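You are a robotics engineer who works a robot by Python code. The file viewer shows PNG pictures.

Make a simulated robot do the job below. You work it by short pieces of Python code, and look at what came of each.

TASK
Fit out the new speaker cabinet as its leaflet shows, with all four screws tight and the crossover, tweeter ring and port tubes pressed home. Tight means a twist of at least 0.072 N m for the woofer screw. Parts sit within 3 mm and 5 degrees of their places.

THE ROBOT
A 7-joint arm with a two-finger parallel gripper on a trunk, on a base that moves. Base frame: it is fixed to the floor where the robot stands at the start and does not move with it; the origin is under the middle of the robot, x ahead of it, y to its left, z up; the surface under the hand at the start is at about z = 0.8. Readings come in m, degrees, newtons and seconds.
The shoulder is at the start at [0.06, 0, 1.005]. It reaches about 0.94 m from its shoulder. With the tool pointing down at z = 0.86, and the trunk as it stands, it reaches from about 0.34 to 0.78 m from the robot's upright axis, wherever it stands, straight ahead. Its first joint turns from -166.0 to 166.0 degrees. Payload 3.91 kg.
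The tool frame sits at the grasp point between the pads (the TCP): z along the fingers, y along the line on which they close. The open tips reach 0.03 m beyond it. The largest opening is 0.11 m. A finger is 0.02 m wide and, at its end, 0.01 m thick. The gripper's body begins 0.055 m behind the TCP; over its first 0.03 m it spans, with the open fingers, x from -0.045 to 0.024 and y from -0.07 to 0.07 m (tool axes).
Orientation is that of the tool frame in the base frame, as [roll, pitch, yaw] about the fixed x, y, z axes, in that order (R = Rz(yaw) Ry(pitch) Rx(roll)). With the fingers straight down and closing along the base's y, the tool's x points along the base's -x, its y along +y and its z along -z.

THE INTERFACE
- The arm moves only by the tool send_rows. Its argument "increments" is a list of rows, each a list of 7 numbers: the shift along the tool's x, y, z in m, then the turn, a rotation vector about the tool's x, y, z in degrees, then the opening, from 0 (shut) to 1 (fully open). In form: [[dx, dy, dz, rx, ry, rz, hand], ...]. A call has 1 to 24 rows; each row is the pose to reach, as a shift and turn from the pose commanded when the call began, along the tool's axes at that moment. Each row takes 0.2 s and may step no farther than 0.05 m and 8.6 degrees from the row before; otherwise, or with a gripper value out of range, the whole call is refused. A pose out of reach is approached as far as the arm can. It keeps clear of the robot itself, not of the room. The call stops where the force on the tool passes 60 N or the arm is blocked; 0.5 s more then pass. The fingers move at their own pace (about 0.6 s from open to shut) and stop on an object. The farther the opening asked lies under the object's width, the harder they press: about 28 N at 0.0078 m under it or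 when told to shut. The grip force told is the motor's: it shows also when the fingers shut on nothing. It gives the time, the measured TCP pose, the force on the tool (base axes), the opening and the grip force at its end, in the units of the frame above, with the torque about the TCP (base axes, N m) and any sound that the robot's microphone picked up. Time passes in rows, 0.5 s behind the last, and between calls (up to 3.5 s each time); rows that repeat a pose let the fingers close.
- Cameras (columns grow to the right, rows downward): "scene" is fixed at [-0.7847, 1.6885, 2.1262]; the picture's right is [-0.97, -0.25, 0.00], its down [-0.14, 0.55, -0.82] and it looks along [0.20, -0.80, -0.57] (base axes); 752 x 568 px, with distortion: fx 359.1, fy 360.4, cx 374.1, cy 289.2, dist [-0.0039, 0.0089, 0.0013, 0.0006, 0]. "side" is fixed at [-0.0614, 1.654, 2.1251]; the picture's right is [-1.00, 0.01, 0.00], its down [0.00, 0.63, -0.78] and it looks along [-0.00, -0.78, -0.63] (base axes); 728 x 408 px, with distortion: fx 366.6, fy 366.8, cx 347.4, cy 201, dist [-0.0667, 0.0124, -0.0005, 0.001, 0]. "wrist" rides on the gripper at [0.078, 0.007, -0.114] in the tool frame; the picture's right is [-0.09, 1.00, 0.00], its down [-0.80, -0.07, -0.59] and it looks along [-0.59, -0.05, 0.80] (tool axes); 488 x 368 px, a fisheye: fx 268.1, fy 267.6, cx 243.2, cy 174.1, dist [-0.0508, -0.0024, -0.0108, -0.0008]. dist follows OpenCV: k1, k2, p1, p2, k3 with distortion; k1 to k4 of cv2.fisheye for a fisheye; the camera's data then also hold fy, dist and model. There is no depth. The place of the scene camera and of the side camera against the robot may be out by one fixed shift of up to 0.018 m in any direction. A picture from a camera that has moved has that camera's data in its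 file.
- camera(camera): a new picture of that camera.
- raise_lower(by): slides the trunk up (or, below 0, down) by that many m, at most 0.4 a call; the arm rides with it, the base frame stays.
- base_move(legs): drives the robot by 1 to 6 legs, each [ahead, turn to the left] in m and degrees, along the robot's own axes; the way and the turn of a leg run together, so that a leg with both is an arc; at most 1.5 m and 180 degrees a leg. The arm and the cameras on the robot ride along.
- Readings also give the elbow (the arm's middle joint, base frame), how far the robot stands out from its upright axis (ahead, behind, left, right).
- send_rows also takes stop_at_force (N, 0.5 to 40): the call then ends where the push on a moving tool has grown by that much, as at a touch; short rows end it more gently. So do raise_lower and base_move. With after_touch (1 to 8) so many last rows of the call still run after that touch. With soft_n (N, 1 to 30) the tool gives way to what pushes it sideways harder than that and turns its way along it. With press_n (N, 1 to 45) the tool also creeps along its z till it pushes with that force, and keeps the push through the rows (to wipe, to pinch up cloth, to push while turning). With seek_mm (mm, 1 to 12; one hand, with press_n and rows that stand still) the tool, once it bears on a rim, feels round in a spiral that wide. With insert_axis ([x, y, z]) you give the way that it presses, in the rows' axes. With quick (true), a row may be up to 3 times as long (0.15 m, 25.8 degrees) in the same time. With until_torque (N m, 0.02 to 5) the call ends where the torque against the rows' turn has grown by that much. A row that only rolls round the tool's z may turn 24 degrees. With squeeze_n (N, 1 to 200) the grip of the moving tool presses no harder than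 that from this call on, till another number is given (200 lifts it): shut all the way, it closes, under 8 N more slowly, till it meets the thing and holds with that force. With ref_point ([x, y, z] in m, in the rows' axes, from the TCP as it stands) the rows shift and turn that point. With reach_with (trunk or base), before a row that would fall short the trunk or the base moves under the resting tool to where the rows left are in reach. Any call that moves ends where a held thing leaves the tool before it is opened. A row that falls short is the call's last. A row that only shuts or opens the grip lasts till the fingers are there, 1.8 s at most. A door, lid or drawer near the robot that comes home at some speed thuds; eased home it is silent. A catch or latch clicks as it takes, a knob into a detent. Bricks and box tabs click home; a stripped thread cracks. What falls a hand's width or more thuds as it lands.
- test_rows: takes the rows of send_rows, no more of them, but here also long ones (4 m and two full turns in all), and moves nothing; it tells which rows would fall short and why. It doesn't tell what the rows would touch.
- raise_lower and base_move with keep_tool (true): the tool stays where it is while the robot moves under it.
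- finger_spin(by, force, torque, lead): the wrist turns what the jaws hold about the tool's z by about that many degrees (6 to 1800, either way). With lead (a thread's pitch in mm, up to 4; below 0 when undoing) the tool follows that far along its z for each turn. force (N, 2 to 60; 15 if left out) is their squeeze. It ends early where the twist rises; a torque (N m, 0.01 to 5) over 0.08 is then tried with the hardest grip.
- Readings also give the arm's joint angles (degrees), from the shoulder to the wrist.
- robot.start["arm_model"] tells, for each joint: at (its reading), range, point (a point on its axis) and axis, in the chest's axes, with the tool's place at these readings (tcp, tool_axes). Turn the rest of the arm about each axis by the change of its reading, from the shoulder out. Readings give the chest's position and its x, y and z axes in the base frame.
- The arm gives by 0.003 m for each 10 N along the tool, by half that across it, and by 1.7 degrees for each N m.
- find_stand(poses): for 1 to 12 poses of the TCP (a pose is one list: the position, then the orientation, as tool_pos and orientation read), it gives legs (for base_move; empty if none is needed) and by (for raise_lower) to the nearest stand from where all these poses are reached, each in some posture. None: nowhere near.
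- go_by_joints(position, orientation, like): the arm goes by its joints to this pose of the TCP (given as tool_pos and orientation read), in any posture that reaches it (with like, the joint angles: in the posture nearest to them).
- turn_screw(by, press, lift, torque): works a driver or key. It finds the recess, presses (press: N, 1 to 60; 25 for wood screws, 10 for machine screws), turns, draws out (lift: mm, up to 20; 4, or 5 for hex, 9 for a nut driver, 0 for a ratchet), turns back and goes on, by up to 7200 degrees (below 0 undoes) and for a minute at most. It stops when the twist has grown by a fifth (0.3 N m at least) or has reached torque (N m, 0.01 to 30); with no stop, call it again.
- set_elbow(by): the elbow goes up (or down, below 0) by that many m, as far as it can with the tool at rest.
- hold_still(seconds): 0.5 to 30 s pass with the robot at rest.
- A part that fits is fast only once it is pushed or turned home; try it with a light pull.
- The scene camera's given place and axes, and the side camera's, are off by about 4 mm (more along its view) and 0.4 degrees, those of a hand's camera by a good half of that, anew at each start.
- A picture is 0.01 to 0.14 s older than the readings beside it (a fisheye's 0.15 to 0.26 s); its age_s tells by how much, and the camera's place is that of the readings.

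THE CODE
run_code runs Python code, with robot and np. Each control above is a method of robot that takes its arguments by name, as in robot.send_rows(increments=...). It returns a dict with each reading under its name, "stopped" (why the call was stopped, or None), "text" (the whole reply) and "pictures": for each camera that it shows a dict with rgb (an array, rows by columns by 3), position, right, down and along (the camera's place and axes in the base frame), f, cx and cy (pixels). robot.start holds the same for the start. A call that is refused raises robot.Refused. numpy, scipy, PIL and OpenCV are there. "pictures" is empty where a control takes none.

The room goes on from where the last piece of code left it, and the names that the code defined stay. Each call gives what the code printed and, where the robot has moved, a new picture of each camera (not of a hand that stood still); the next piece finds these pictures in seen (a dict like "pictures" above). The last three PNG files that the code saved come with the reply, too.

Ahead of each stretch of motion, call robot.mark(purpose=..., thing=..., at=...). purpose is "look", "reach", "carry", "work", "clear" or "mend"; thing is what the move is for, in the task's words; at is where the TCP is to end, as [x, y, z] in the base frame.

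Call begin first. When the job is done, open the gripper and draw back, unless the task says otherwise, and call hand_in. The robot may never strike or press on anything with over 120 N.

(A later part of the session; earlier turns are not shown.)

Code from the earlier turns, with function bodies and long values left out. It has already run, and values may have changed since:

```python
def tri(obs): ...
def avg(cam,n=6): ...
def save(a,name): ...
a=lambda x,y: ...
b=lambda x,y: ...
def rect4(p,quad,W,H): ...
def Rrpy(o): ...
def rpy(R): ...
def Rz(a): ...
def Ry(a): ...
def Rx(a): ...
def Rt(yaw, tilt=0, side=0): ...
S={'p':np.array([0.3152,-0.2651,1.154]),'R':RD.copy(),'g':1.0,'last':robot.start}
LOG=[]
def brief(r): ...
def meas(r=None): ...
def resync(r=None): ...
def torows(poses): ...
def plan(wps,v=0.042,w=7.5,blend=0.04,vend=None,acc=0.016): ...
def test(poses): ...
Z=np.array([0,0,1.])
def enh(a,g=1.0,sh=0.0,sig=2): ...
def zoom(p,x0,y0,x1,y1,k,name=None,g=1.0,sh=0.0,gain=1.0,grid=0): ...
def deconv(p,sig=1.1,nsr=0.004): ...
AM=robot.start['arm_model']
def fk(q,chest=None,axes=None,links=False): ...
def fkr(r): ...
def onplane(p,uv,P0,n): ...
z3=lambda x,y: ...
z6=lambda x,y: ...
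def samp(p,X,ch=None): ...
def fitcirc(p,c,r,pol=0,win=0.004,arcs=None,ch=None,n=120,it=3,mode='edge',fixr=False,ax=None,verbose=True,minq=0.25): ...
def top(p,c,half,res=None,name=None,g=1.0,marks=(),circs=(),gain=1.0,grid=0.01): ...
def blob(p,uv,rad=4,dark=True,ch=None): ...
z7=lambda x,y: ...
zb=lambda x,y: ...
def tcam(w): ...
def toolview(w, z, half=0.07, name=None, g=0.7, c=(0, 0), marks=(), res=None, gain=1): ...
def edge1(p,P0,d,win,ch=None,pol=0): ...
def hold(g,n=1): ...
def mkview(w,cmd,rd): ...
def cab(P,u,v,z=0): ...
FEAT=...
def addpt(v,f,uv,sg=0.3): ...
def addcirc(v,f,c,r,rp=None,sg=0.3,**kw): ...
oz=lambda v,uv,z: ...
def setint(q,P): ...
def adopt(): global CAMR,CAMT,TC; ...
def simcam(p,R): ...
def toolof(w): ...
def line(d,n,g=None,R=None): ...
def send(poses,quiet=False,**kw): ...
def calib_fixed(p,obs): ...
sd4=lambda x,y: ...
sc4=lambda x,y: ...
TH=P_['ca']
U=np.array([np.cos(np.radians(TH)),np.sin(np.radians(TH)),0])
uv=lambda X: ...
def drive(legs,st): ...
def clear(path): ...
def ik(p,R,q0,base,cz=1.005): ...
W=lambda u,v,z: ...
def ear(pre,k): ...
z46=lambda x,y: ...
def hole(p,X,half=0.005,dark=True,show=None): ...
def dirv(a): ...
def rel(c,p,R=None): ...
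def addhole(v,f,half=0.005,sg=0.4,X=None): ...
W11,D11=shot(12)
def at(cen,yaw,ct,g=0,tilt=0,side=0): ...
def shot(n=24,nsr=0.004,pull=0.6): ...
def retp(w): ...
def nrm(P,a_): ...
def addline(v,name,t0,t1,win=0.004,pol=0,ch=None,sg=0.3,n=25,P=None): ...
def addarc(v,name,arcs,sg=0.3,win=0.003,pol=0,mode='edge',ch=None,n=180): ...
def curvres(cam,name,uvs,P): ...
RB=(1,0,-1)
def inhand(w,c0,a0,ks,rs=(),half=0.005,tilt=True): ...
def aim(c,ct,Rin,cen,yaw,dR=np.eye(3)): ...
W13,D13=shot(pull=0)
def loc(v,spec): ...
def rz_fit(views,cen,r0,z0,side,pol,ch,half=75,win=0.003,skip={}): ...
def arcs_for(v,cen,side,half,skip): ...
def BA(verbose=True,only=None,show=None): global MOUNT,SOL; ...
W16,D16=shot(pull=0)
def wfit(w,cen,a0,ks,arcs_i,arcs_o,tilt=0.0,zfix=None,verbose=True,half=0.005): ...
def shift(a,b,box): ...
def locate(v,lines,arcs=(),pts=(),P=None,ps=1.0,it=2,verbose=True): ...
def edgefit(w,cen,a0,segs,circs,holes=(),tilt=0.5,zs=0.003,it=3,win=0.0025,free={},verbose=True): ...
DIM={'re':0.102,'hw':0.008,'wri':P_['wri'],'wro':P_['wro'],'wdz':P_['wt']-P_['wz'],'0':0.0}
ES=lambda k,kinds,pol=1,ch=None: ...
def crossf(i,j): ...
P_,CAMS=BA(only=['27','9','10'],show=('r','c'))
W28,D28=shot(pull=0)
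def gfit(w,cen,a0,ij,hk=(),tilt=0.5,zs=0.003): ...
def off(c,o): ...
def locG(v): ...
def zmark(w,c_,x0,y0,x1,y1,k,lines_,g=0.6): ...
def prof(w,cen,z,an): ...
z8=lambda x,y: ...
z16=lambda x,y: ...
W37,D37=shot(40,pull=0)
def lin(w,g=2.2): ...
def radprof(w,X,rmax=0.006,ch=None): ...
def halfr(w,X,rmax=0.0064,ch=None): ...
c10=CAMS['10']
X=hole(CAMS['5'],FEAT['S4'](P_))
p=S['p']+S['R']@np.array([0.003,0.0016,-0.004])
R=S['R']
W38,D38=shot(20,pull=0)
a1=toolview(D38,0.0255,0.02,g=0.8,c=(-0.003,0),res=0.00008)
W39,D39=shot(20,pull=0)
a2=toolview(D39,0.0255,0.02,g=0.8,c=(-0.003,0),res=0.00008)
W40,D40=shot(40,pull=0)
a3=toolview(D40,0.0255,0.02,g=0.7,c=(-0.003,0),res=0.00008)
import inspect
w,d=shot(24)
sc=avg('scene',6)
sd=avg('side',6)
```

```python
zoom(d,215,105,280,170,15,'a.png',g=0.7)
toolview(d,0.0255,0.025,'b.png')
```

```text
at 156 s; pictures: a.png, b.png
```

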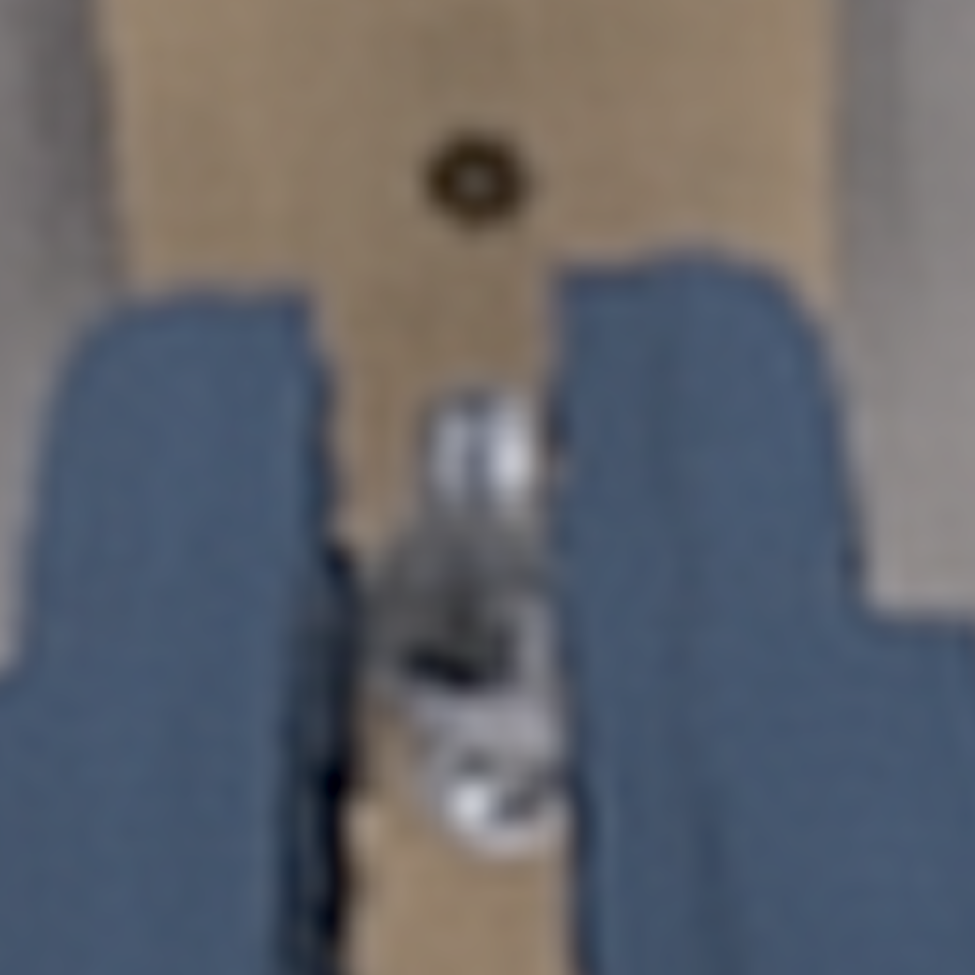

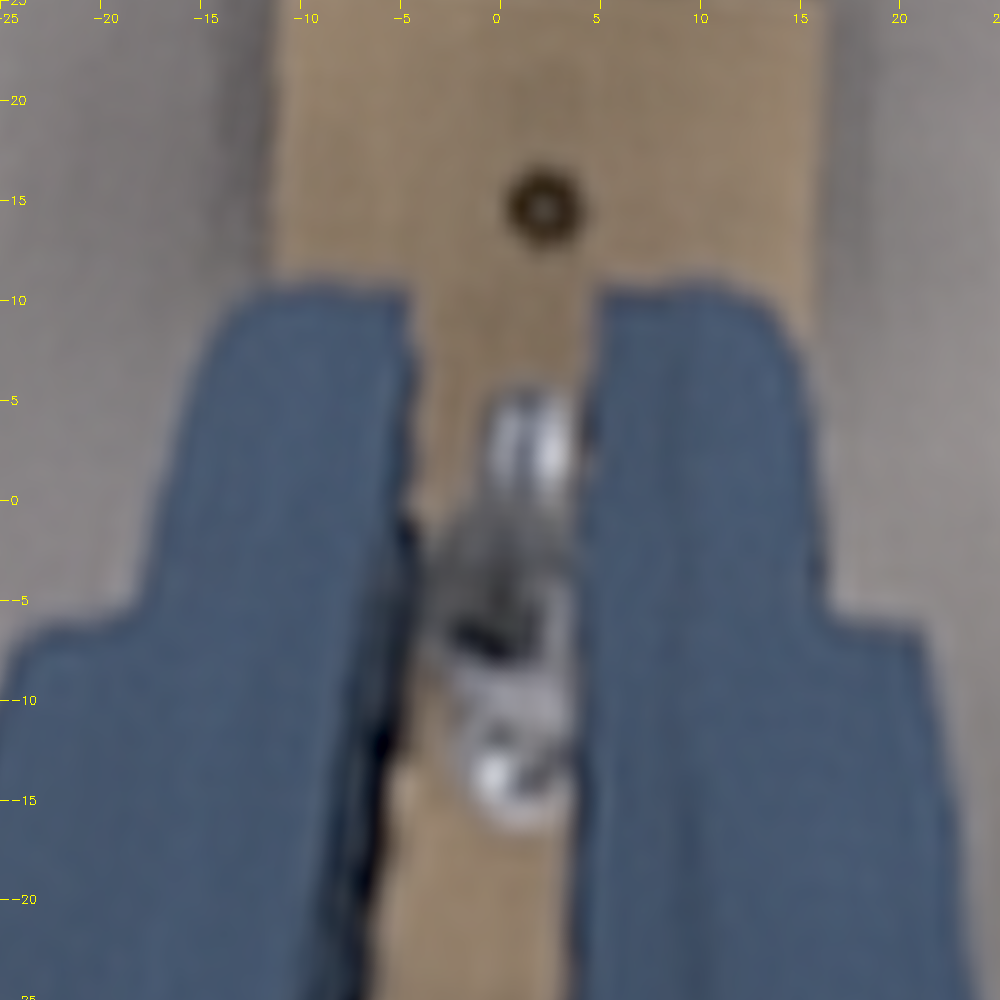

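```python
S4=FEAT['S4'](P_); S1=FEAT['S1'](P_); S2=FEAT['S2'](P_); S3=FEAT['S3'](P_)
print(S1,S2,S3,S4)
R4=Rt(TH)
SX=-0.0054
tgt=S4+Z*(0.009+0.006+0.043)-R4[:,0]*SX
print(tgt)
wps=[((0.365,-0.325,0.96),R4),((0.44,-0.2,1.05),R4),((0.50,0.0,1.06),R4),((0.475,0.19,1.06),R4),(tgt+Z*0.035,R4),(tgt,R4)]
ps=plan(wps); ps+= [ps[-1]]*2
test(ps)
q0=np.array(S['last']['joint angles']); base=S['last']['robot x, y, heading']
for nm,X,yaws in (('S4',S4,[TH]),('S1',S1,[TH+90]),('S3',S3,[TH+180]),('S2',S2,[TH-90])):
    for y in yaws:
        for q7 in (-150,0,150):
            q=q0.copy(); q[0]-=90; q[6]=q7
            print(nm,y,ik(X+Z*0.05,Rt(y),q,base))
print(AM['range'])
```

```text
[0.5162 0.1667 0.9512] [0.5513 0.351  0.9512] [0.6259 0.2413 0.9512] [0.4416 0.2764 0.9512]
[0.4363 0.2774 1.0092]
22 rows: every row is in reach
S4 -10.730795983174088 (array([ 39.,   3.,  -4., 123.,   0.,  54.,  46.]), 0.0)
S4 -10.730795983174088 (array([ 40.,   3.,  -3., 123.,   0.,  54.,  46.]), 0.0)
S4 -10.730795983174088 (array([ 40.,   3.,  -3., 123.,   0.,  54.,  46.]), 0.0)
S1 79.26920401682591 (array([ 59.,   6.,  -4., 119.,   1.,  55., -65.]), 0.0)
S1 79.26920401682591 (array([ 60.,   6.,  -4., 119.,   0.,  55., -65.]), 0.0)
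S1 79.26920401682591 (array([  22.,   89., -128.,  137.,   63.,  115.,  172.]), 177.3)
S3 169.2692040168259 (array([  55.,   24.,   -4.,   94.,    2.,   62., -151.]), 0.0)
S3 169.2692040168259 (array([  57.,   24.,   -2.,   94.,    1.,   62., -150.]), 0.0)
S3 169.2692040168259 (array([ 10.,  50., -80.,  94.,  50.,  80., 172.]), 0.0)
S2 -100.73079598317409 (array([  93.,   72.,  104.,   98.,  -70.,  100., -172.]), 0.0)
S2 -100.73079598317409 (array([ 39.,  22.,  -5.,  98.,   2.,  61., 134.]), 0.0)
S2 -100.73079598317409 (array([ 41.,  22.,  -3.,  98.,   1.,  61., 135.]), 0.0)
[[-164.0, 164.0], [-84.0, 118.0], [-147.0, 147.0], [2.0, 147.0], [-164.0, 164.0], [-115.0, 115.0], [-172.0, 172.0]]
at 156 s; pictures: scene, wrist, side
```

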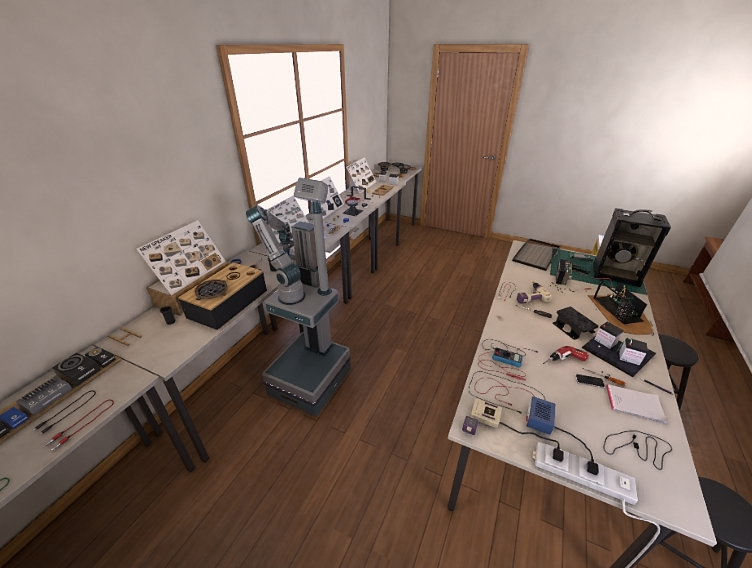

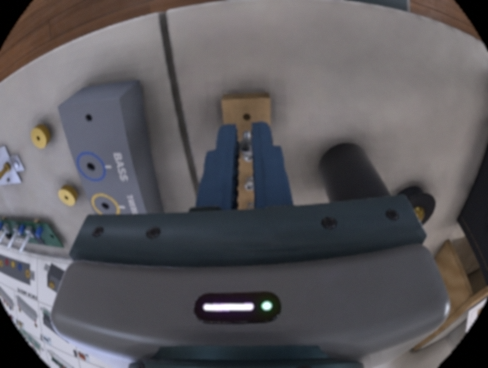

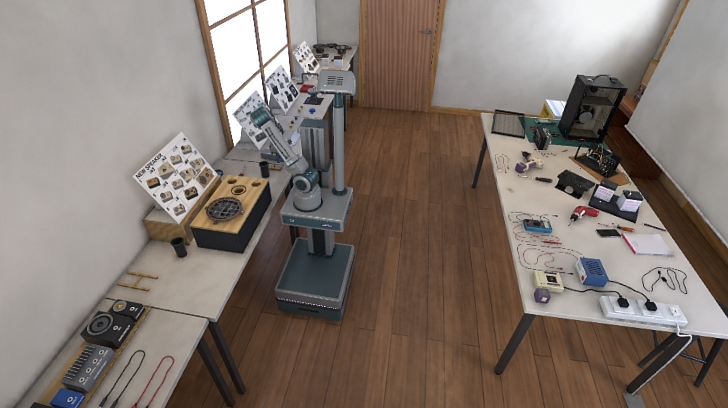

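```python
robot.mark(purpose='carry',thing='woofer screw',at=tgt.tolist())
r=send(ps)
W41,D41=shot(24)
save(D41['rgb'],'a.png')
def totool(w,X): return (np.array(X)-w['tp'])@w['tR']
Ht=totool(W41,S4+Z*0.009); print(Ht)
toolview(D41,Ht[2],0.03,'b.png',marks=[Ht])
top(D41,S4+Z*0.009+U*0.04,0.1,name='c.png',marks=[S4+Z*0.009])
```

```text
time_s: 160.4 | tool_pos: [0.4355, 0.2768, 1.0102] | orientation: [179.8, -0.1, 169.1] | force: [0.0, -1.3, 0.7] | mean force: [0.01, 0.37, -0.46] | torque: [-0.02, 0.01, 0.0] | opening: 0.0078 | finger_force: 27.5 | joint angles: [7.3, 2.7, -36.6, 122.6, 2.2, 55.3, 44.2] | joints allow a turn about the tool's z of: [130.0, -210.0] | robot x, y, heading: [0.1311, 0.0062, 78.3]
  cmd [0.4363 0.2774 1.0092] err [-0.7939 -0.6295  1.0478]
pose [0.4359 0.277  1.0101] [179.82  -0.09 169.14] meas-cmd [-0.3931 -0.4774  0.9898] [ 0.19  0.05 -0.13]
[-0.0058  0.0004  0.05  ]
at 160 s; pictures: scene, wrist, side, a.png, b.png, c.png
```

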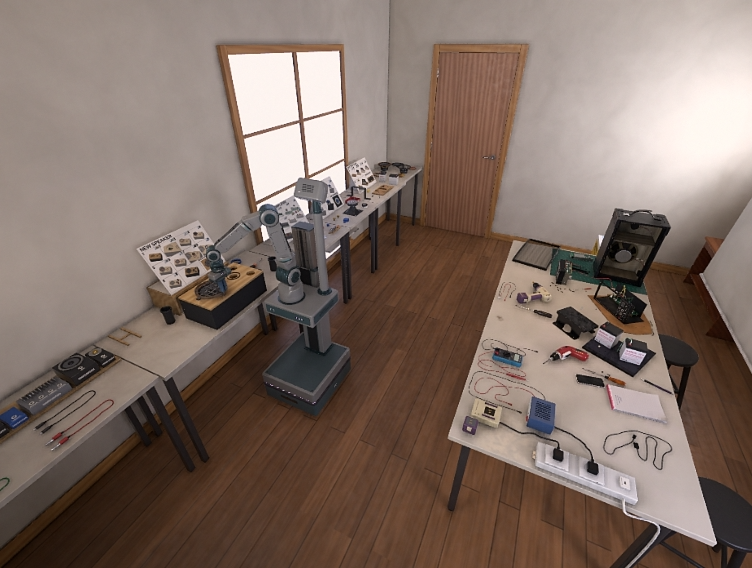

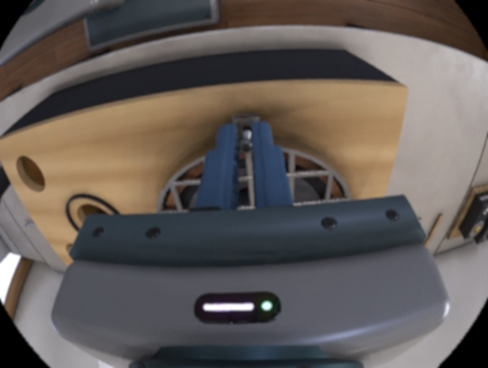

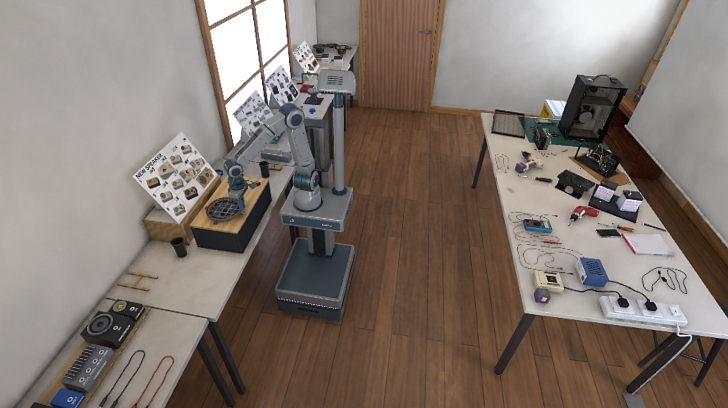

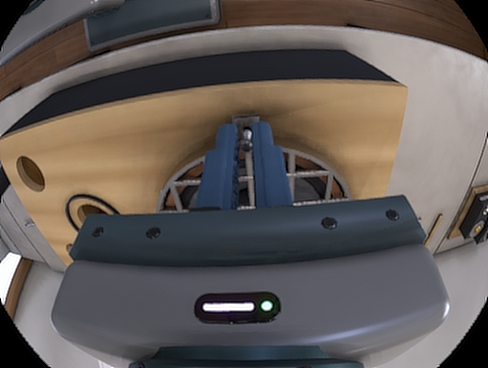

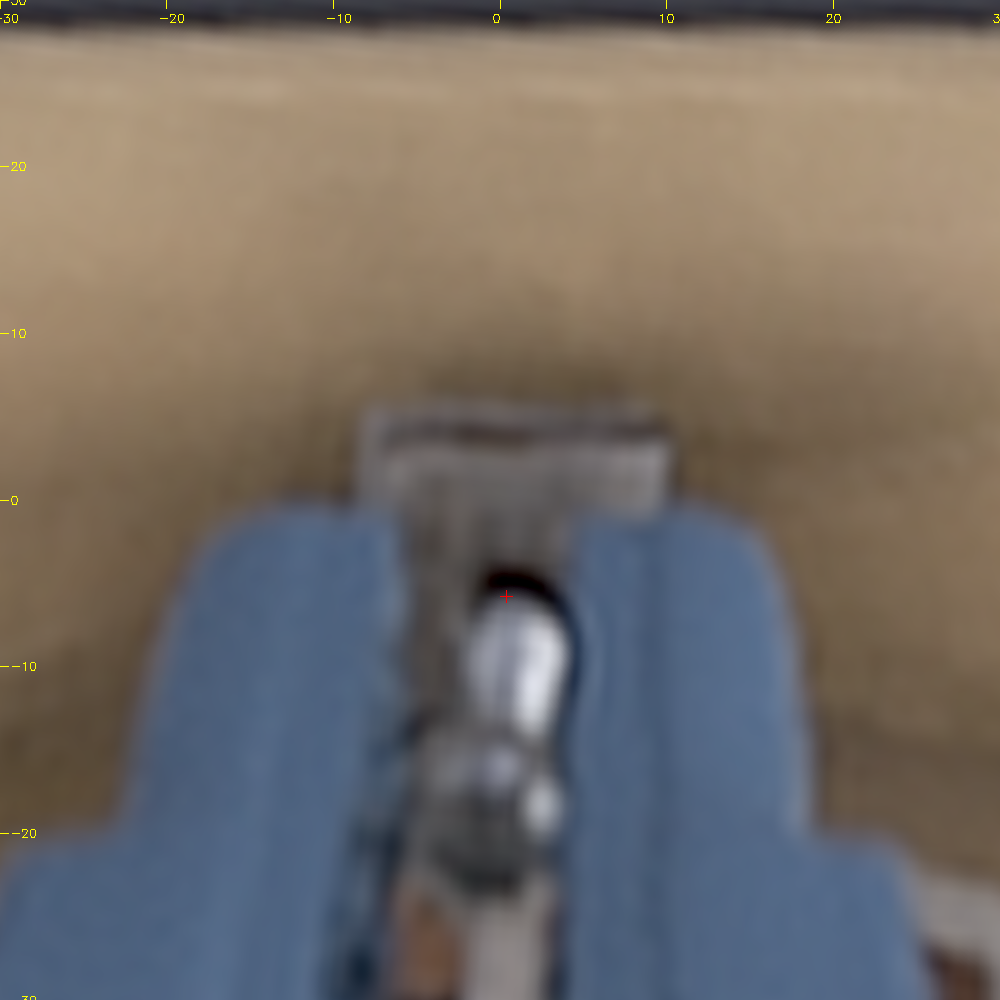

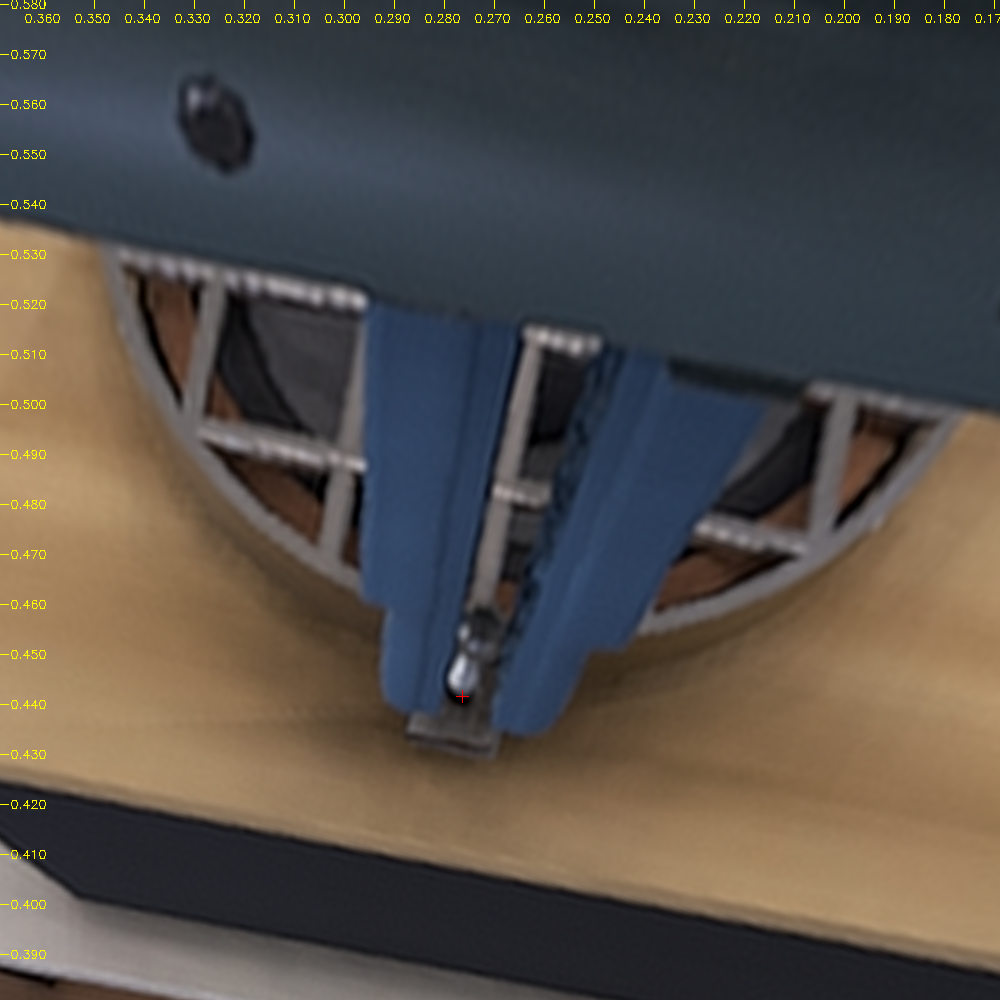

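```python
print(DIM)
toolview(D41,0.05,0.016,'a.png',c=(-0.007,0),g=0.6)
toolview(D41,0.038,0.11,'b.png',c=(-0.03,0),g=0.7)
```

```text
{'re': 0.10285, 'hw': 0.00909, 'wri': 0.07298, 'wro': np.float64(0.08107367101218418), 'wdz': 0.00767, '0': 0.0}
at 160 s; pictures: a.png, b.png
```

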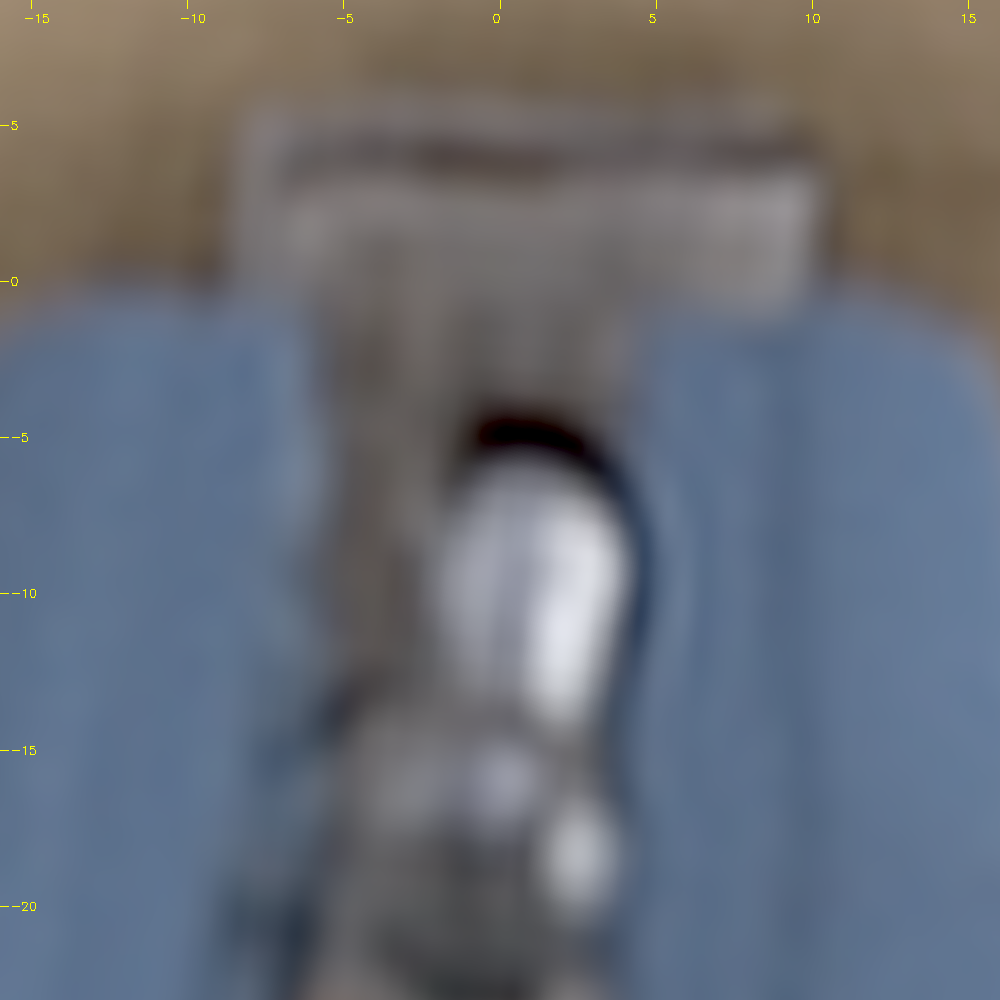

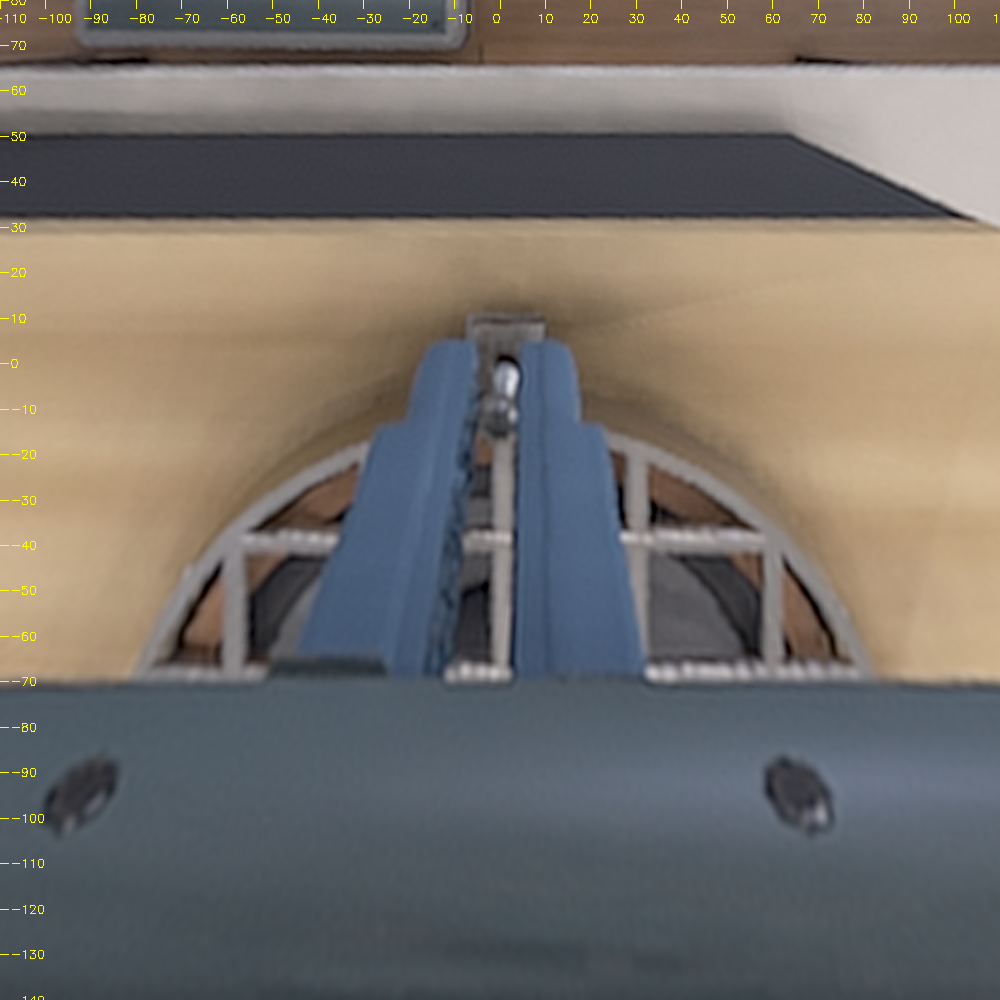

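```python
R=S['R']; p0=S['p'].copy()
p1=p0+R[:,0]*(-0.0017)+R[:,1]*0.0005
robot.mark(purpose='carry',thing='woofer screw',at=(p1-Z*0.019).tolist())
ps=[(p1-Z*0.001,R,0),(p1-Z*0.0025,R,0)]+[(p1-Z*(0.0025+0.0012*i),R,0) for i in range(1,15)]
r=send(ps,stop_at_force=2.5)
print(r['stopped'])
W42,D42=shot(24)
Ht=totool(W42,S4+Z*0.009); print(Ht)
toolview(D42,Ht[2],0.016,'a.png',c=(-0.007,0),g=0.6,marks=[Ht])
toolview(D42,Ht[2]-0.011,0.11,'b.png',c=(-0.03,0),g=0.7)
```

```text
time_s: 161.9 | tool_pos: [0.4372, 0.2774, 1.0063] | orientation: [179.9, -0.1, 169.1] | force: [0.6, -0.2, 0.3] | torque: [-0.02, 0.02, -0.04] | opening: 0.0078 | finger_force: 27.8 | joint angles: [7.6, 3.4, -36.7, 122.6, 2.7, 54.7, 43.5] | joints allow a turn about the tool's z of: [130.0, -210.0] | robot x, y, heading: [0.1311, 0.0062, 78.3] | stopped in row 5: the force on the tool changed by as much as was asked; the commanded pose now lies on the row's line, as far along as the tool got
  cmd [0.4378 0.2773 1.0063] err [-0.6215  0.0834  0.    ]
stopped in row 5: the force on the tool changed by as much as was asked; the commanded pose now lies on the row's line, as far along as the tool got
pose [0.4376 0.2781 1.0064] [179.89  -0.14 169.13] meas-cmd [-0.2305  0.764   0.1254] [ 0.08  0.1  -0.1 ]
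[-0.0044 -0.001   0.0463]
at 162 s; pictures: scene, wrist, side, a.png, b.png
```

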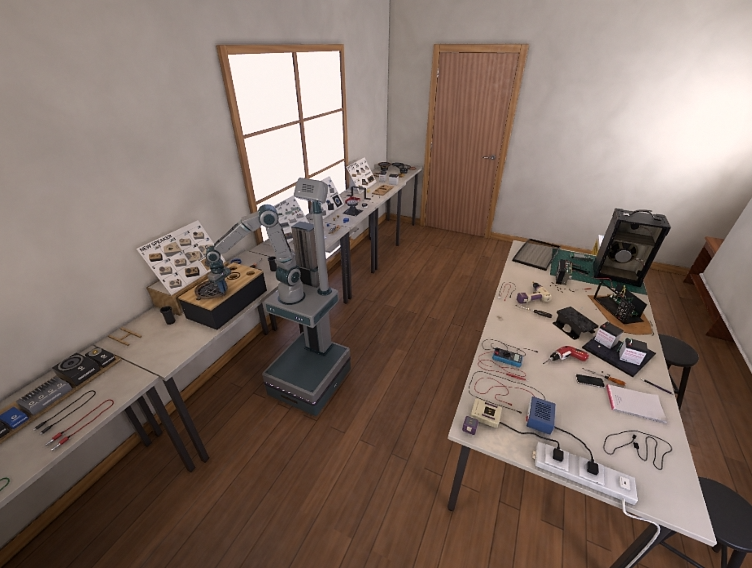

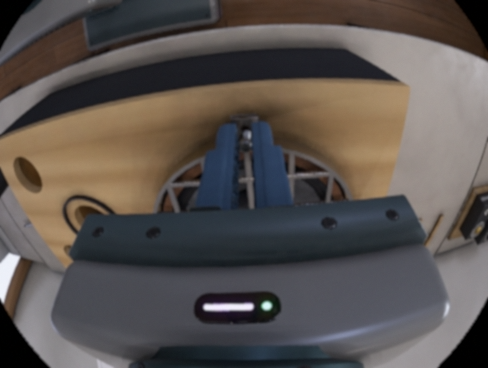

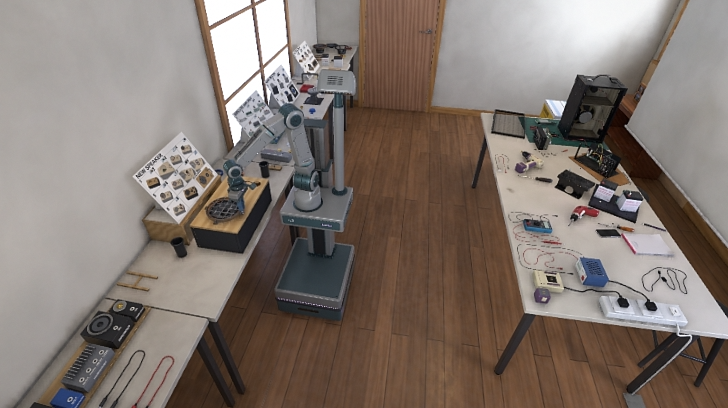

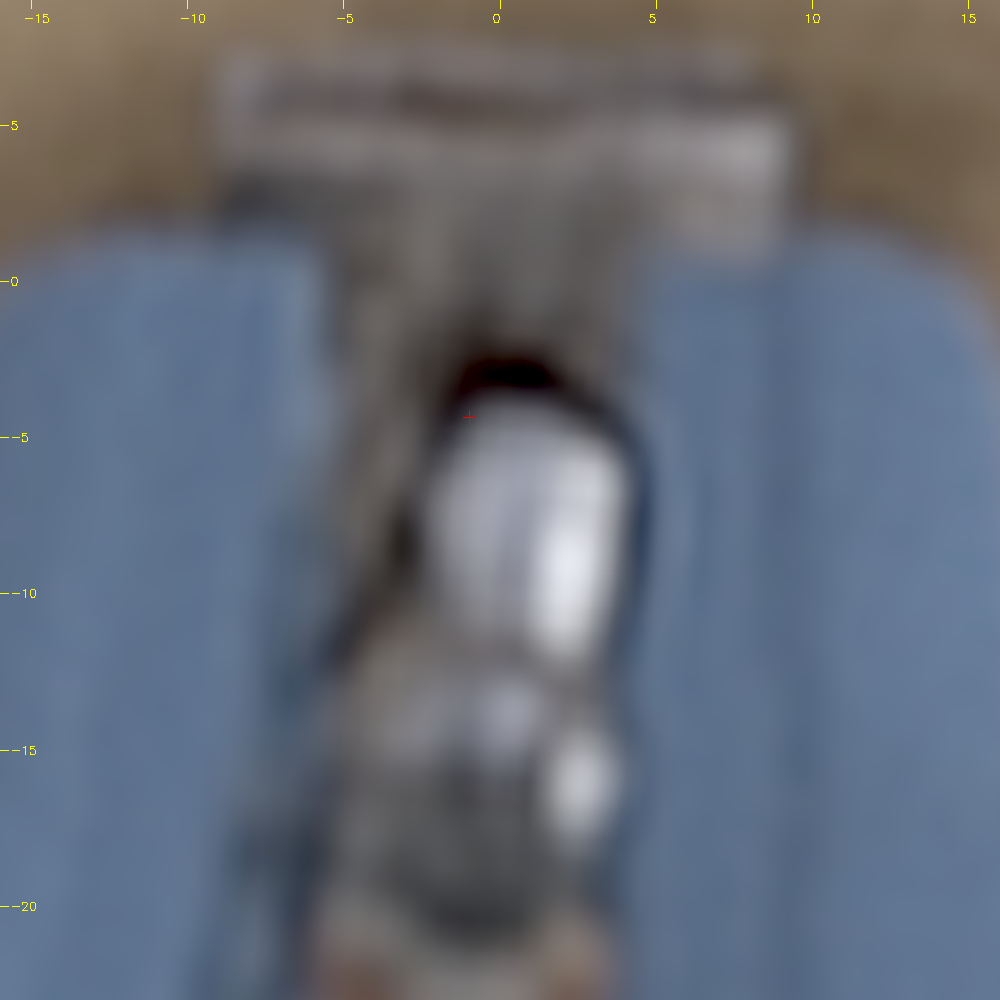

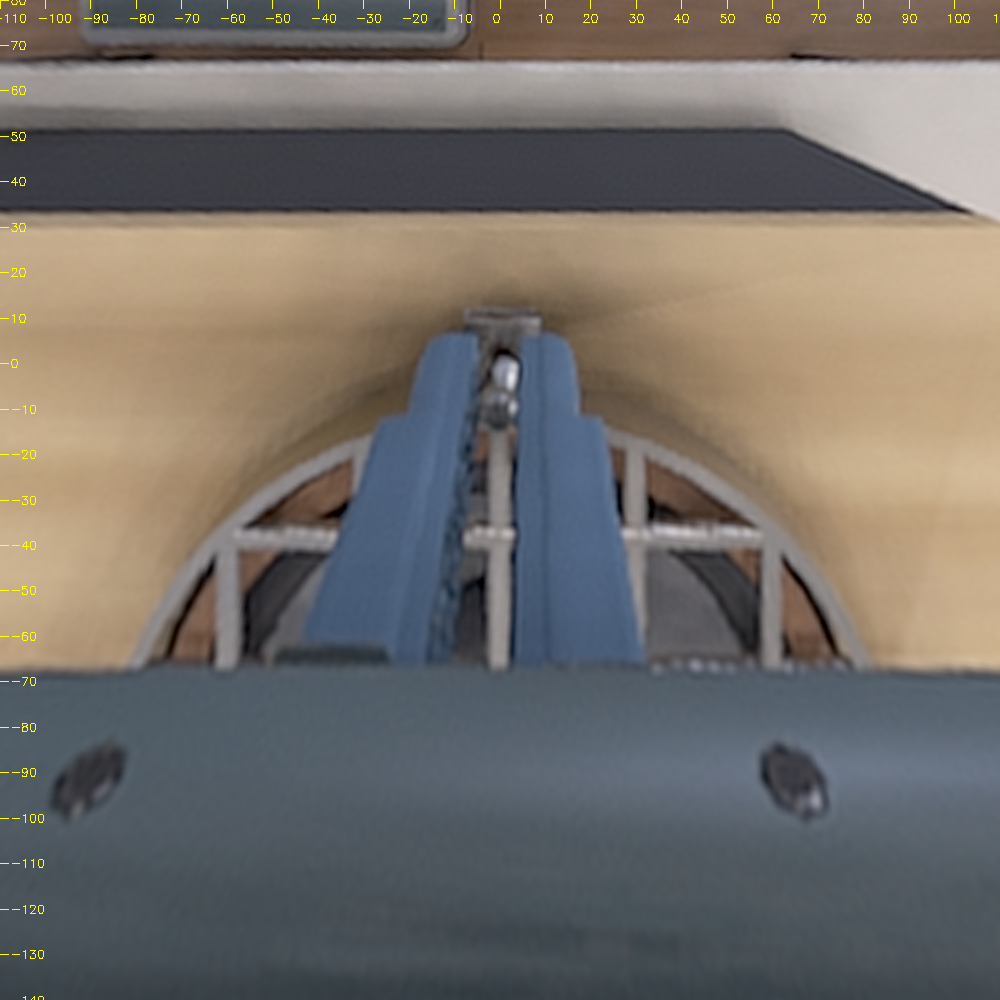

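```python
R=S['R']; p0=S['p'].copy()
p1=p0+R[:,0]*(0.0009)+R[:,1]*(-0.0006)
ps=[(p1+Z*0.0003,R,0),(p1,R,0)]+[(p1-Z*(0.001*i),R,0) for i in range(1,15)]
r=send(ps,stop_at_force=3)
print(r['stopped'])
W43,D43=shot(24)
Ht=totool(W43,S4+Z*0.009); print(Ht)
toolview(D43,Ht[2],0.016,'a.png',c=(-0.007,0),g=0.6,marks=[Ht])
```

```text
time_s: 165.2 | tool_pos: [0.4363, 0.278, 0.9951] | orientation: [179.8, -0.2, 169.2] | force: [0.3, 1.5, -2.6] | torque: [0.07, 0.03, 0.0] | opening: 0.0078 | finger_force: 28.1 | joint angles: [7.9, 4.4, -36.6, 123.8, 3.6, 52.8, 42.6] | joints allow a turn about the tool's z of: [130.0, -210.0] | robot x, y, heading: [0.1311, 0.0062, 78.3] | stopped in row 14: the force on the tool changed by as much as was asked; the commanded pose now lies on the row's line, as far along as the tool got
  cmd [0.4367 0.2774 0.9951] err [-0.3868  0.6457  0.    ]
stopped in row 14: the force on the tool changed by as much as was asked; the commanded pose now lies on the row's line, as far along as the tool got
pose [0.4369 0.2785 0.9951] [179.83  -0.21 169.2 ] meas-cmd [ 0.213   1.1122 -0.0069] [ 0.12  0.13 -0.01]
[-0.0051 -0.0012  0.0349]
at 165 s; pictures: scene, wrist, side, a.png
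```

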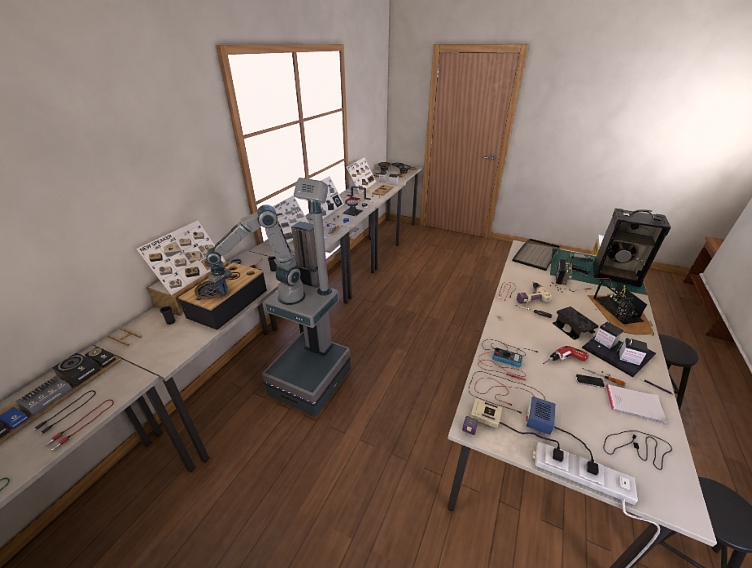

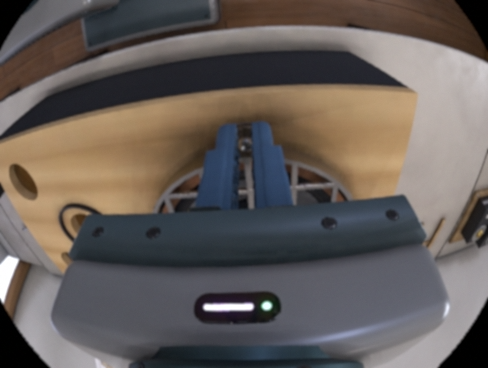

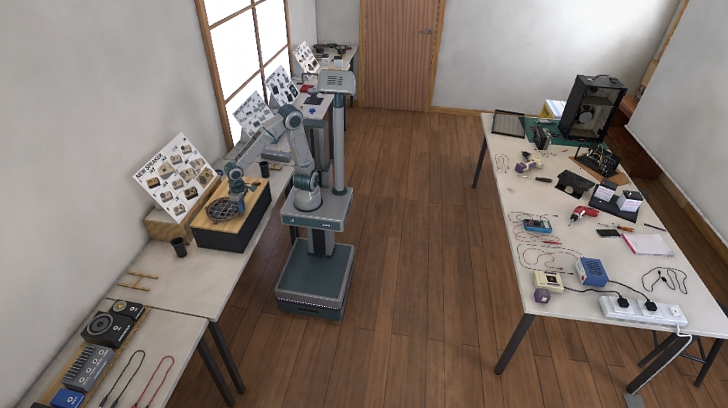

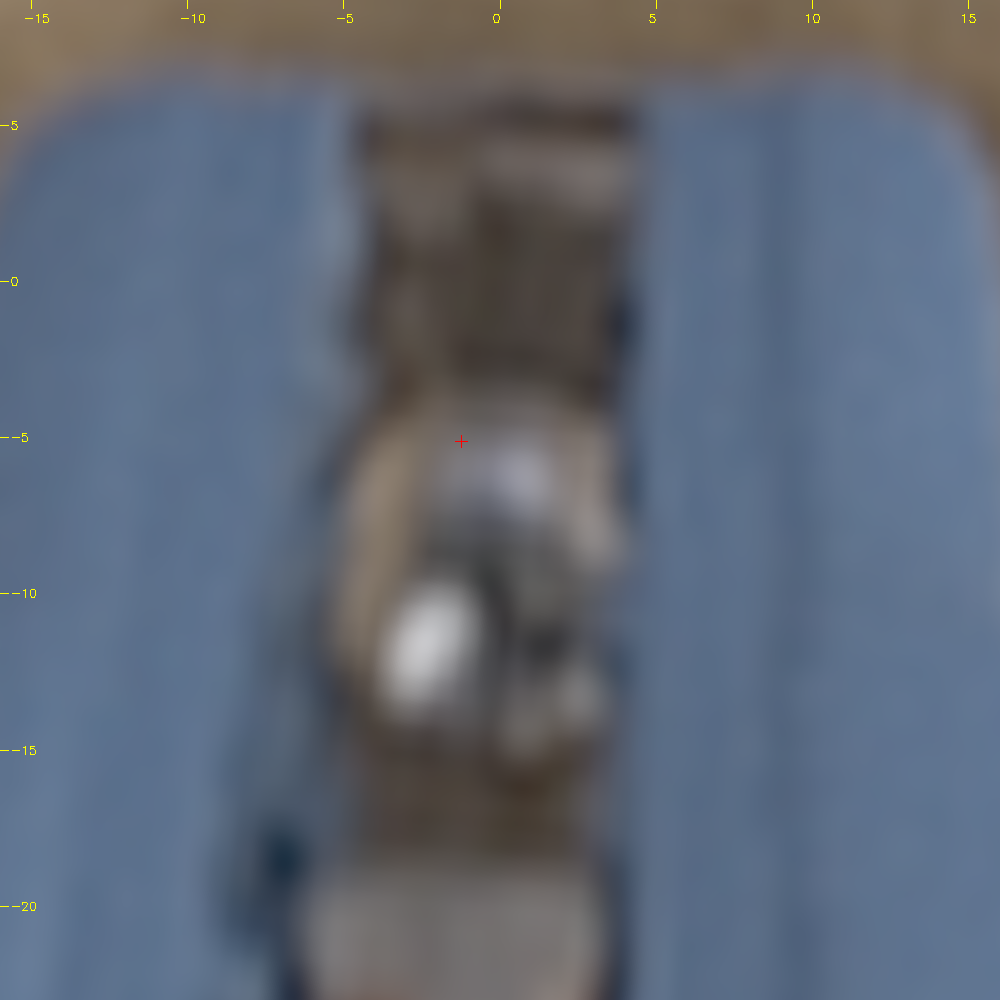

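```python
r=robot.hold_still(seconds=1.0); S['last']=r; brief(r)
w,d=shot(24,pull=0)
a=toolview(D42,0.0255,0.015,c=(-0.004,0),g=0.6,res=0.00005); b=toolview(d,0.0255,0.015,c=(-0.004,0),g=0.6,res=0.00005)
save(np.hstack([a,b]),'a.png')
print(LOG[-1])
```

```text
time_s: 166.2 | tool_pos: [0.435, 0.2782, 0.9958] | orientation: [179.8, -0.2, 169.2] | force: [-0.1, 2.1, 0.3] | mean force: [-0.52, 1.61, -0.47] | torque: [0.09, 0.05, 0.0] | opening: 0.0078 | finger_force: 28.0 | joint angles: [7.9, 4.3, -36.7, 123.7, 3.5, 52.9, 42.6] | robot x, y, heading: [0.1311, 0.0062, 78.3]
pose [0.4361 0.2777 0.9951] [179.83  -0.2  169.27] meas-cmd [-0.76   -0.3569 -0.0343] [0.09 0.08 0.07]
time_s: 165.2
tool_pos: [0.4363, 0.278, 0.9951]
orientation: [179.8, -0.2, 169.2]
force: [0.3, 1.5, -2.6]
torque: [0.07, 0.03, 0.0]
opening: 0.0078
finger_force: 28.1
joint angles: [7.9, 4.4, -36.6, 123.8, 3.6, 52.8, 42.6]
elbow: [0.1813, 0.1143, 1.3823]
joints allow a turn about the tool's z of: [130.0, -210.0]
trunk travel left (down, up): [-0.45, 0.16]
robot x, y, heading: [0.1311, 0.0062, 78.3]
stands out: [0.384, 0.256, 0.258, 0.306]
chest position: [0.1294, 0.0075, 1.0063]
chest axes: [[0.1993, 0.9799, -0.0003], [-0.9799, 0.1993, 0.0], [0.0001, 0.0003, 1.0]]
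stopped in row 14: the force on the tool changed by as much as was asked; the commanded pose now lies on the row's line, as far along as the tool got
at 166 s; pictures: scene, wrist, side, a.png
```

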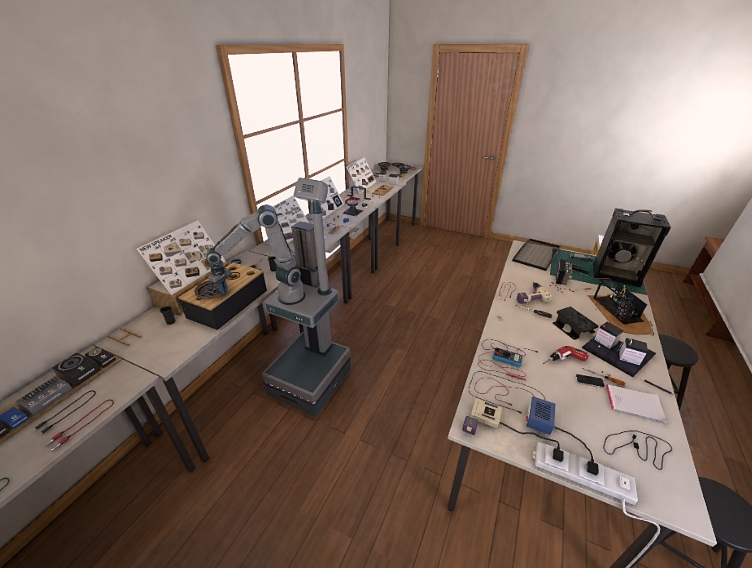

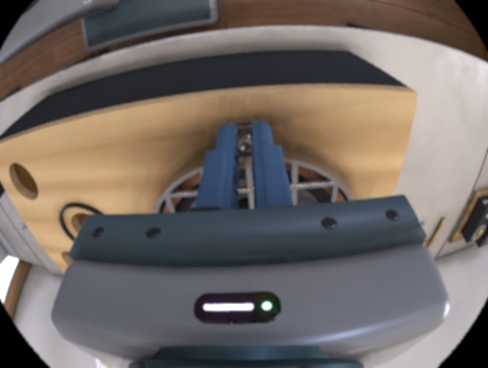

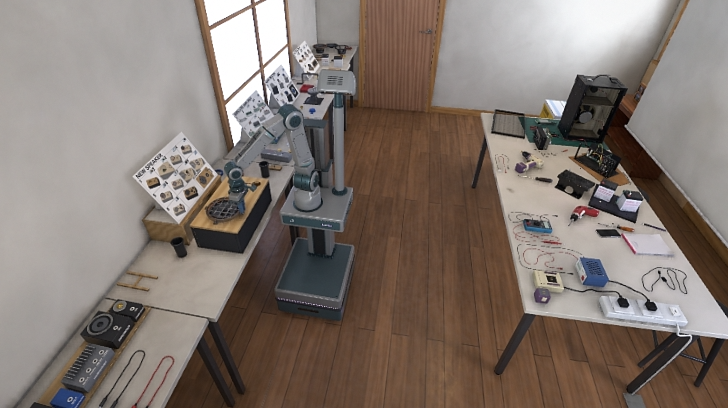

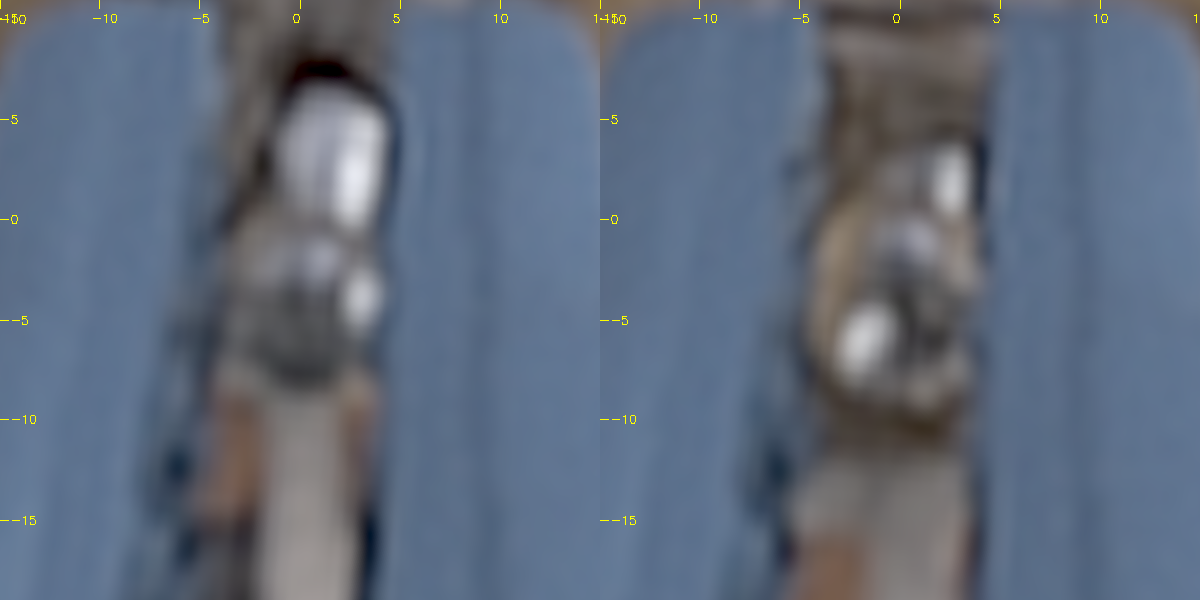

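```python
robot.mark(purpose='work',thing='woofer screw',at=(S['p']-Z*0.002).tolist())
r=send(line(-Z*0.003,4)+[(S['p']-Z*0.003,S['R'],0)]*2,stop_at_force=5)
print(r['text'])
w,d=shot(24,pull=0)
b=toolview(d,0.0255,0.015,'a.png',c=(-0.004,0),g=0.6,res=0.00005)
```

```text
time_s: 167.8 | tool_pos: [0.4355, 0.2766, 0.9949] | orientation: [179.7, 0.0, 169.2] | force: [0.8, 1.0, 0.5] | torque: [0.03, -0.04, 0.01] | opening: 0.0078 | finger_force: 27.9 | joint angles: [7.9, 4.2, -36.6, 124.0, 3.5, 52.5, 42.7] | joints allow a turn about the tool's z of: [130.0, -210.0] | robot x, y, heading: [0.1311, 0.0062, 78.3] | stopped in row 5: the force on the tool changed by as much as was asked; the commanded pose now lies on the row's line, as far along as the tool got
  cmd [0.4368 0.278  0.9949] err [-1.3146 -1.4216  0.    ]
time_s: 167.8
tool_pos: [0.4355, 0.2766, 0.9949]
orientation: [179.7, 0.0, 169.2]
force: [0.8, 1.0, 0.5]
torque: [0.03, -0.04, 0.01]
opening: 0.0078
finger_force: 27.9
joint angles: [7.9, 4.2, -36.6, 124.0, 3.5, 52.5, 42.7]
elbow: [0.1819, 0.1168, 1.3801]
joints allow a turn about the tool's z of: [130.0, -210.0]
trunk travel left (down, up): [-0.45, 0.16]
robot x, y, heading: [0.1311, 0.0062, 78.3]
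stands out: [0.382, 0.256, 0.258, 0.306]
chest position: [0.1294, 0.0073, 1.0064]
chest axes: [[0.1996, 0.9799, -0.0001], [-0.9799, 0.1996, 0.0], [0.0, 0.0001, 1.0]]
stopped in row 5: the force on the tool changed by as much as was asked; the commanded pose now lies on the row's line, as far along as the tool got
pose [0.436  0.2772 0.9951] [179.69  -0.01 169.19] meas-cmd [-0.7754 -0.8254  0.2244] [ 0.19 -0.14 -0.01]
at 168 s; pictures: scene, wrist, side, a.png
```

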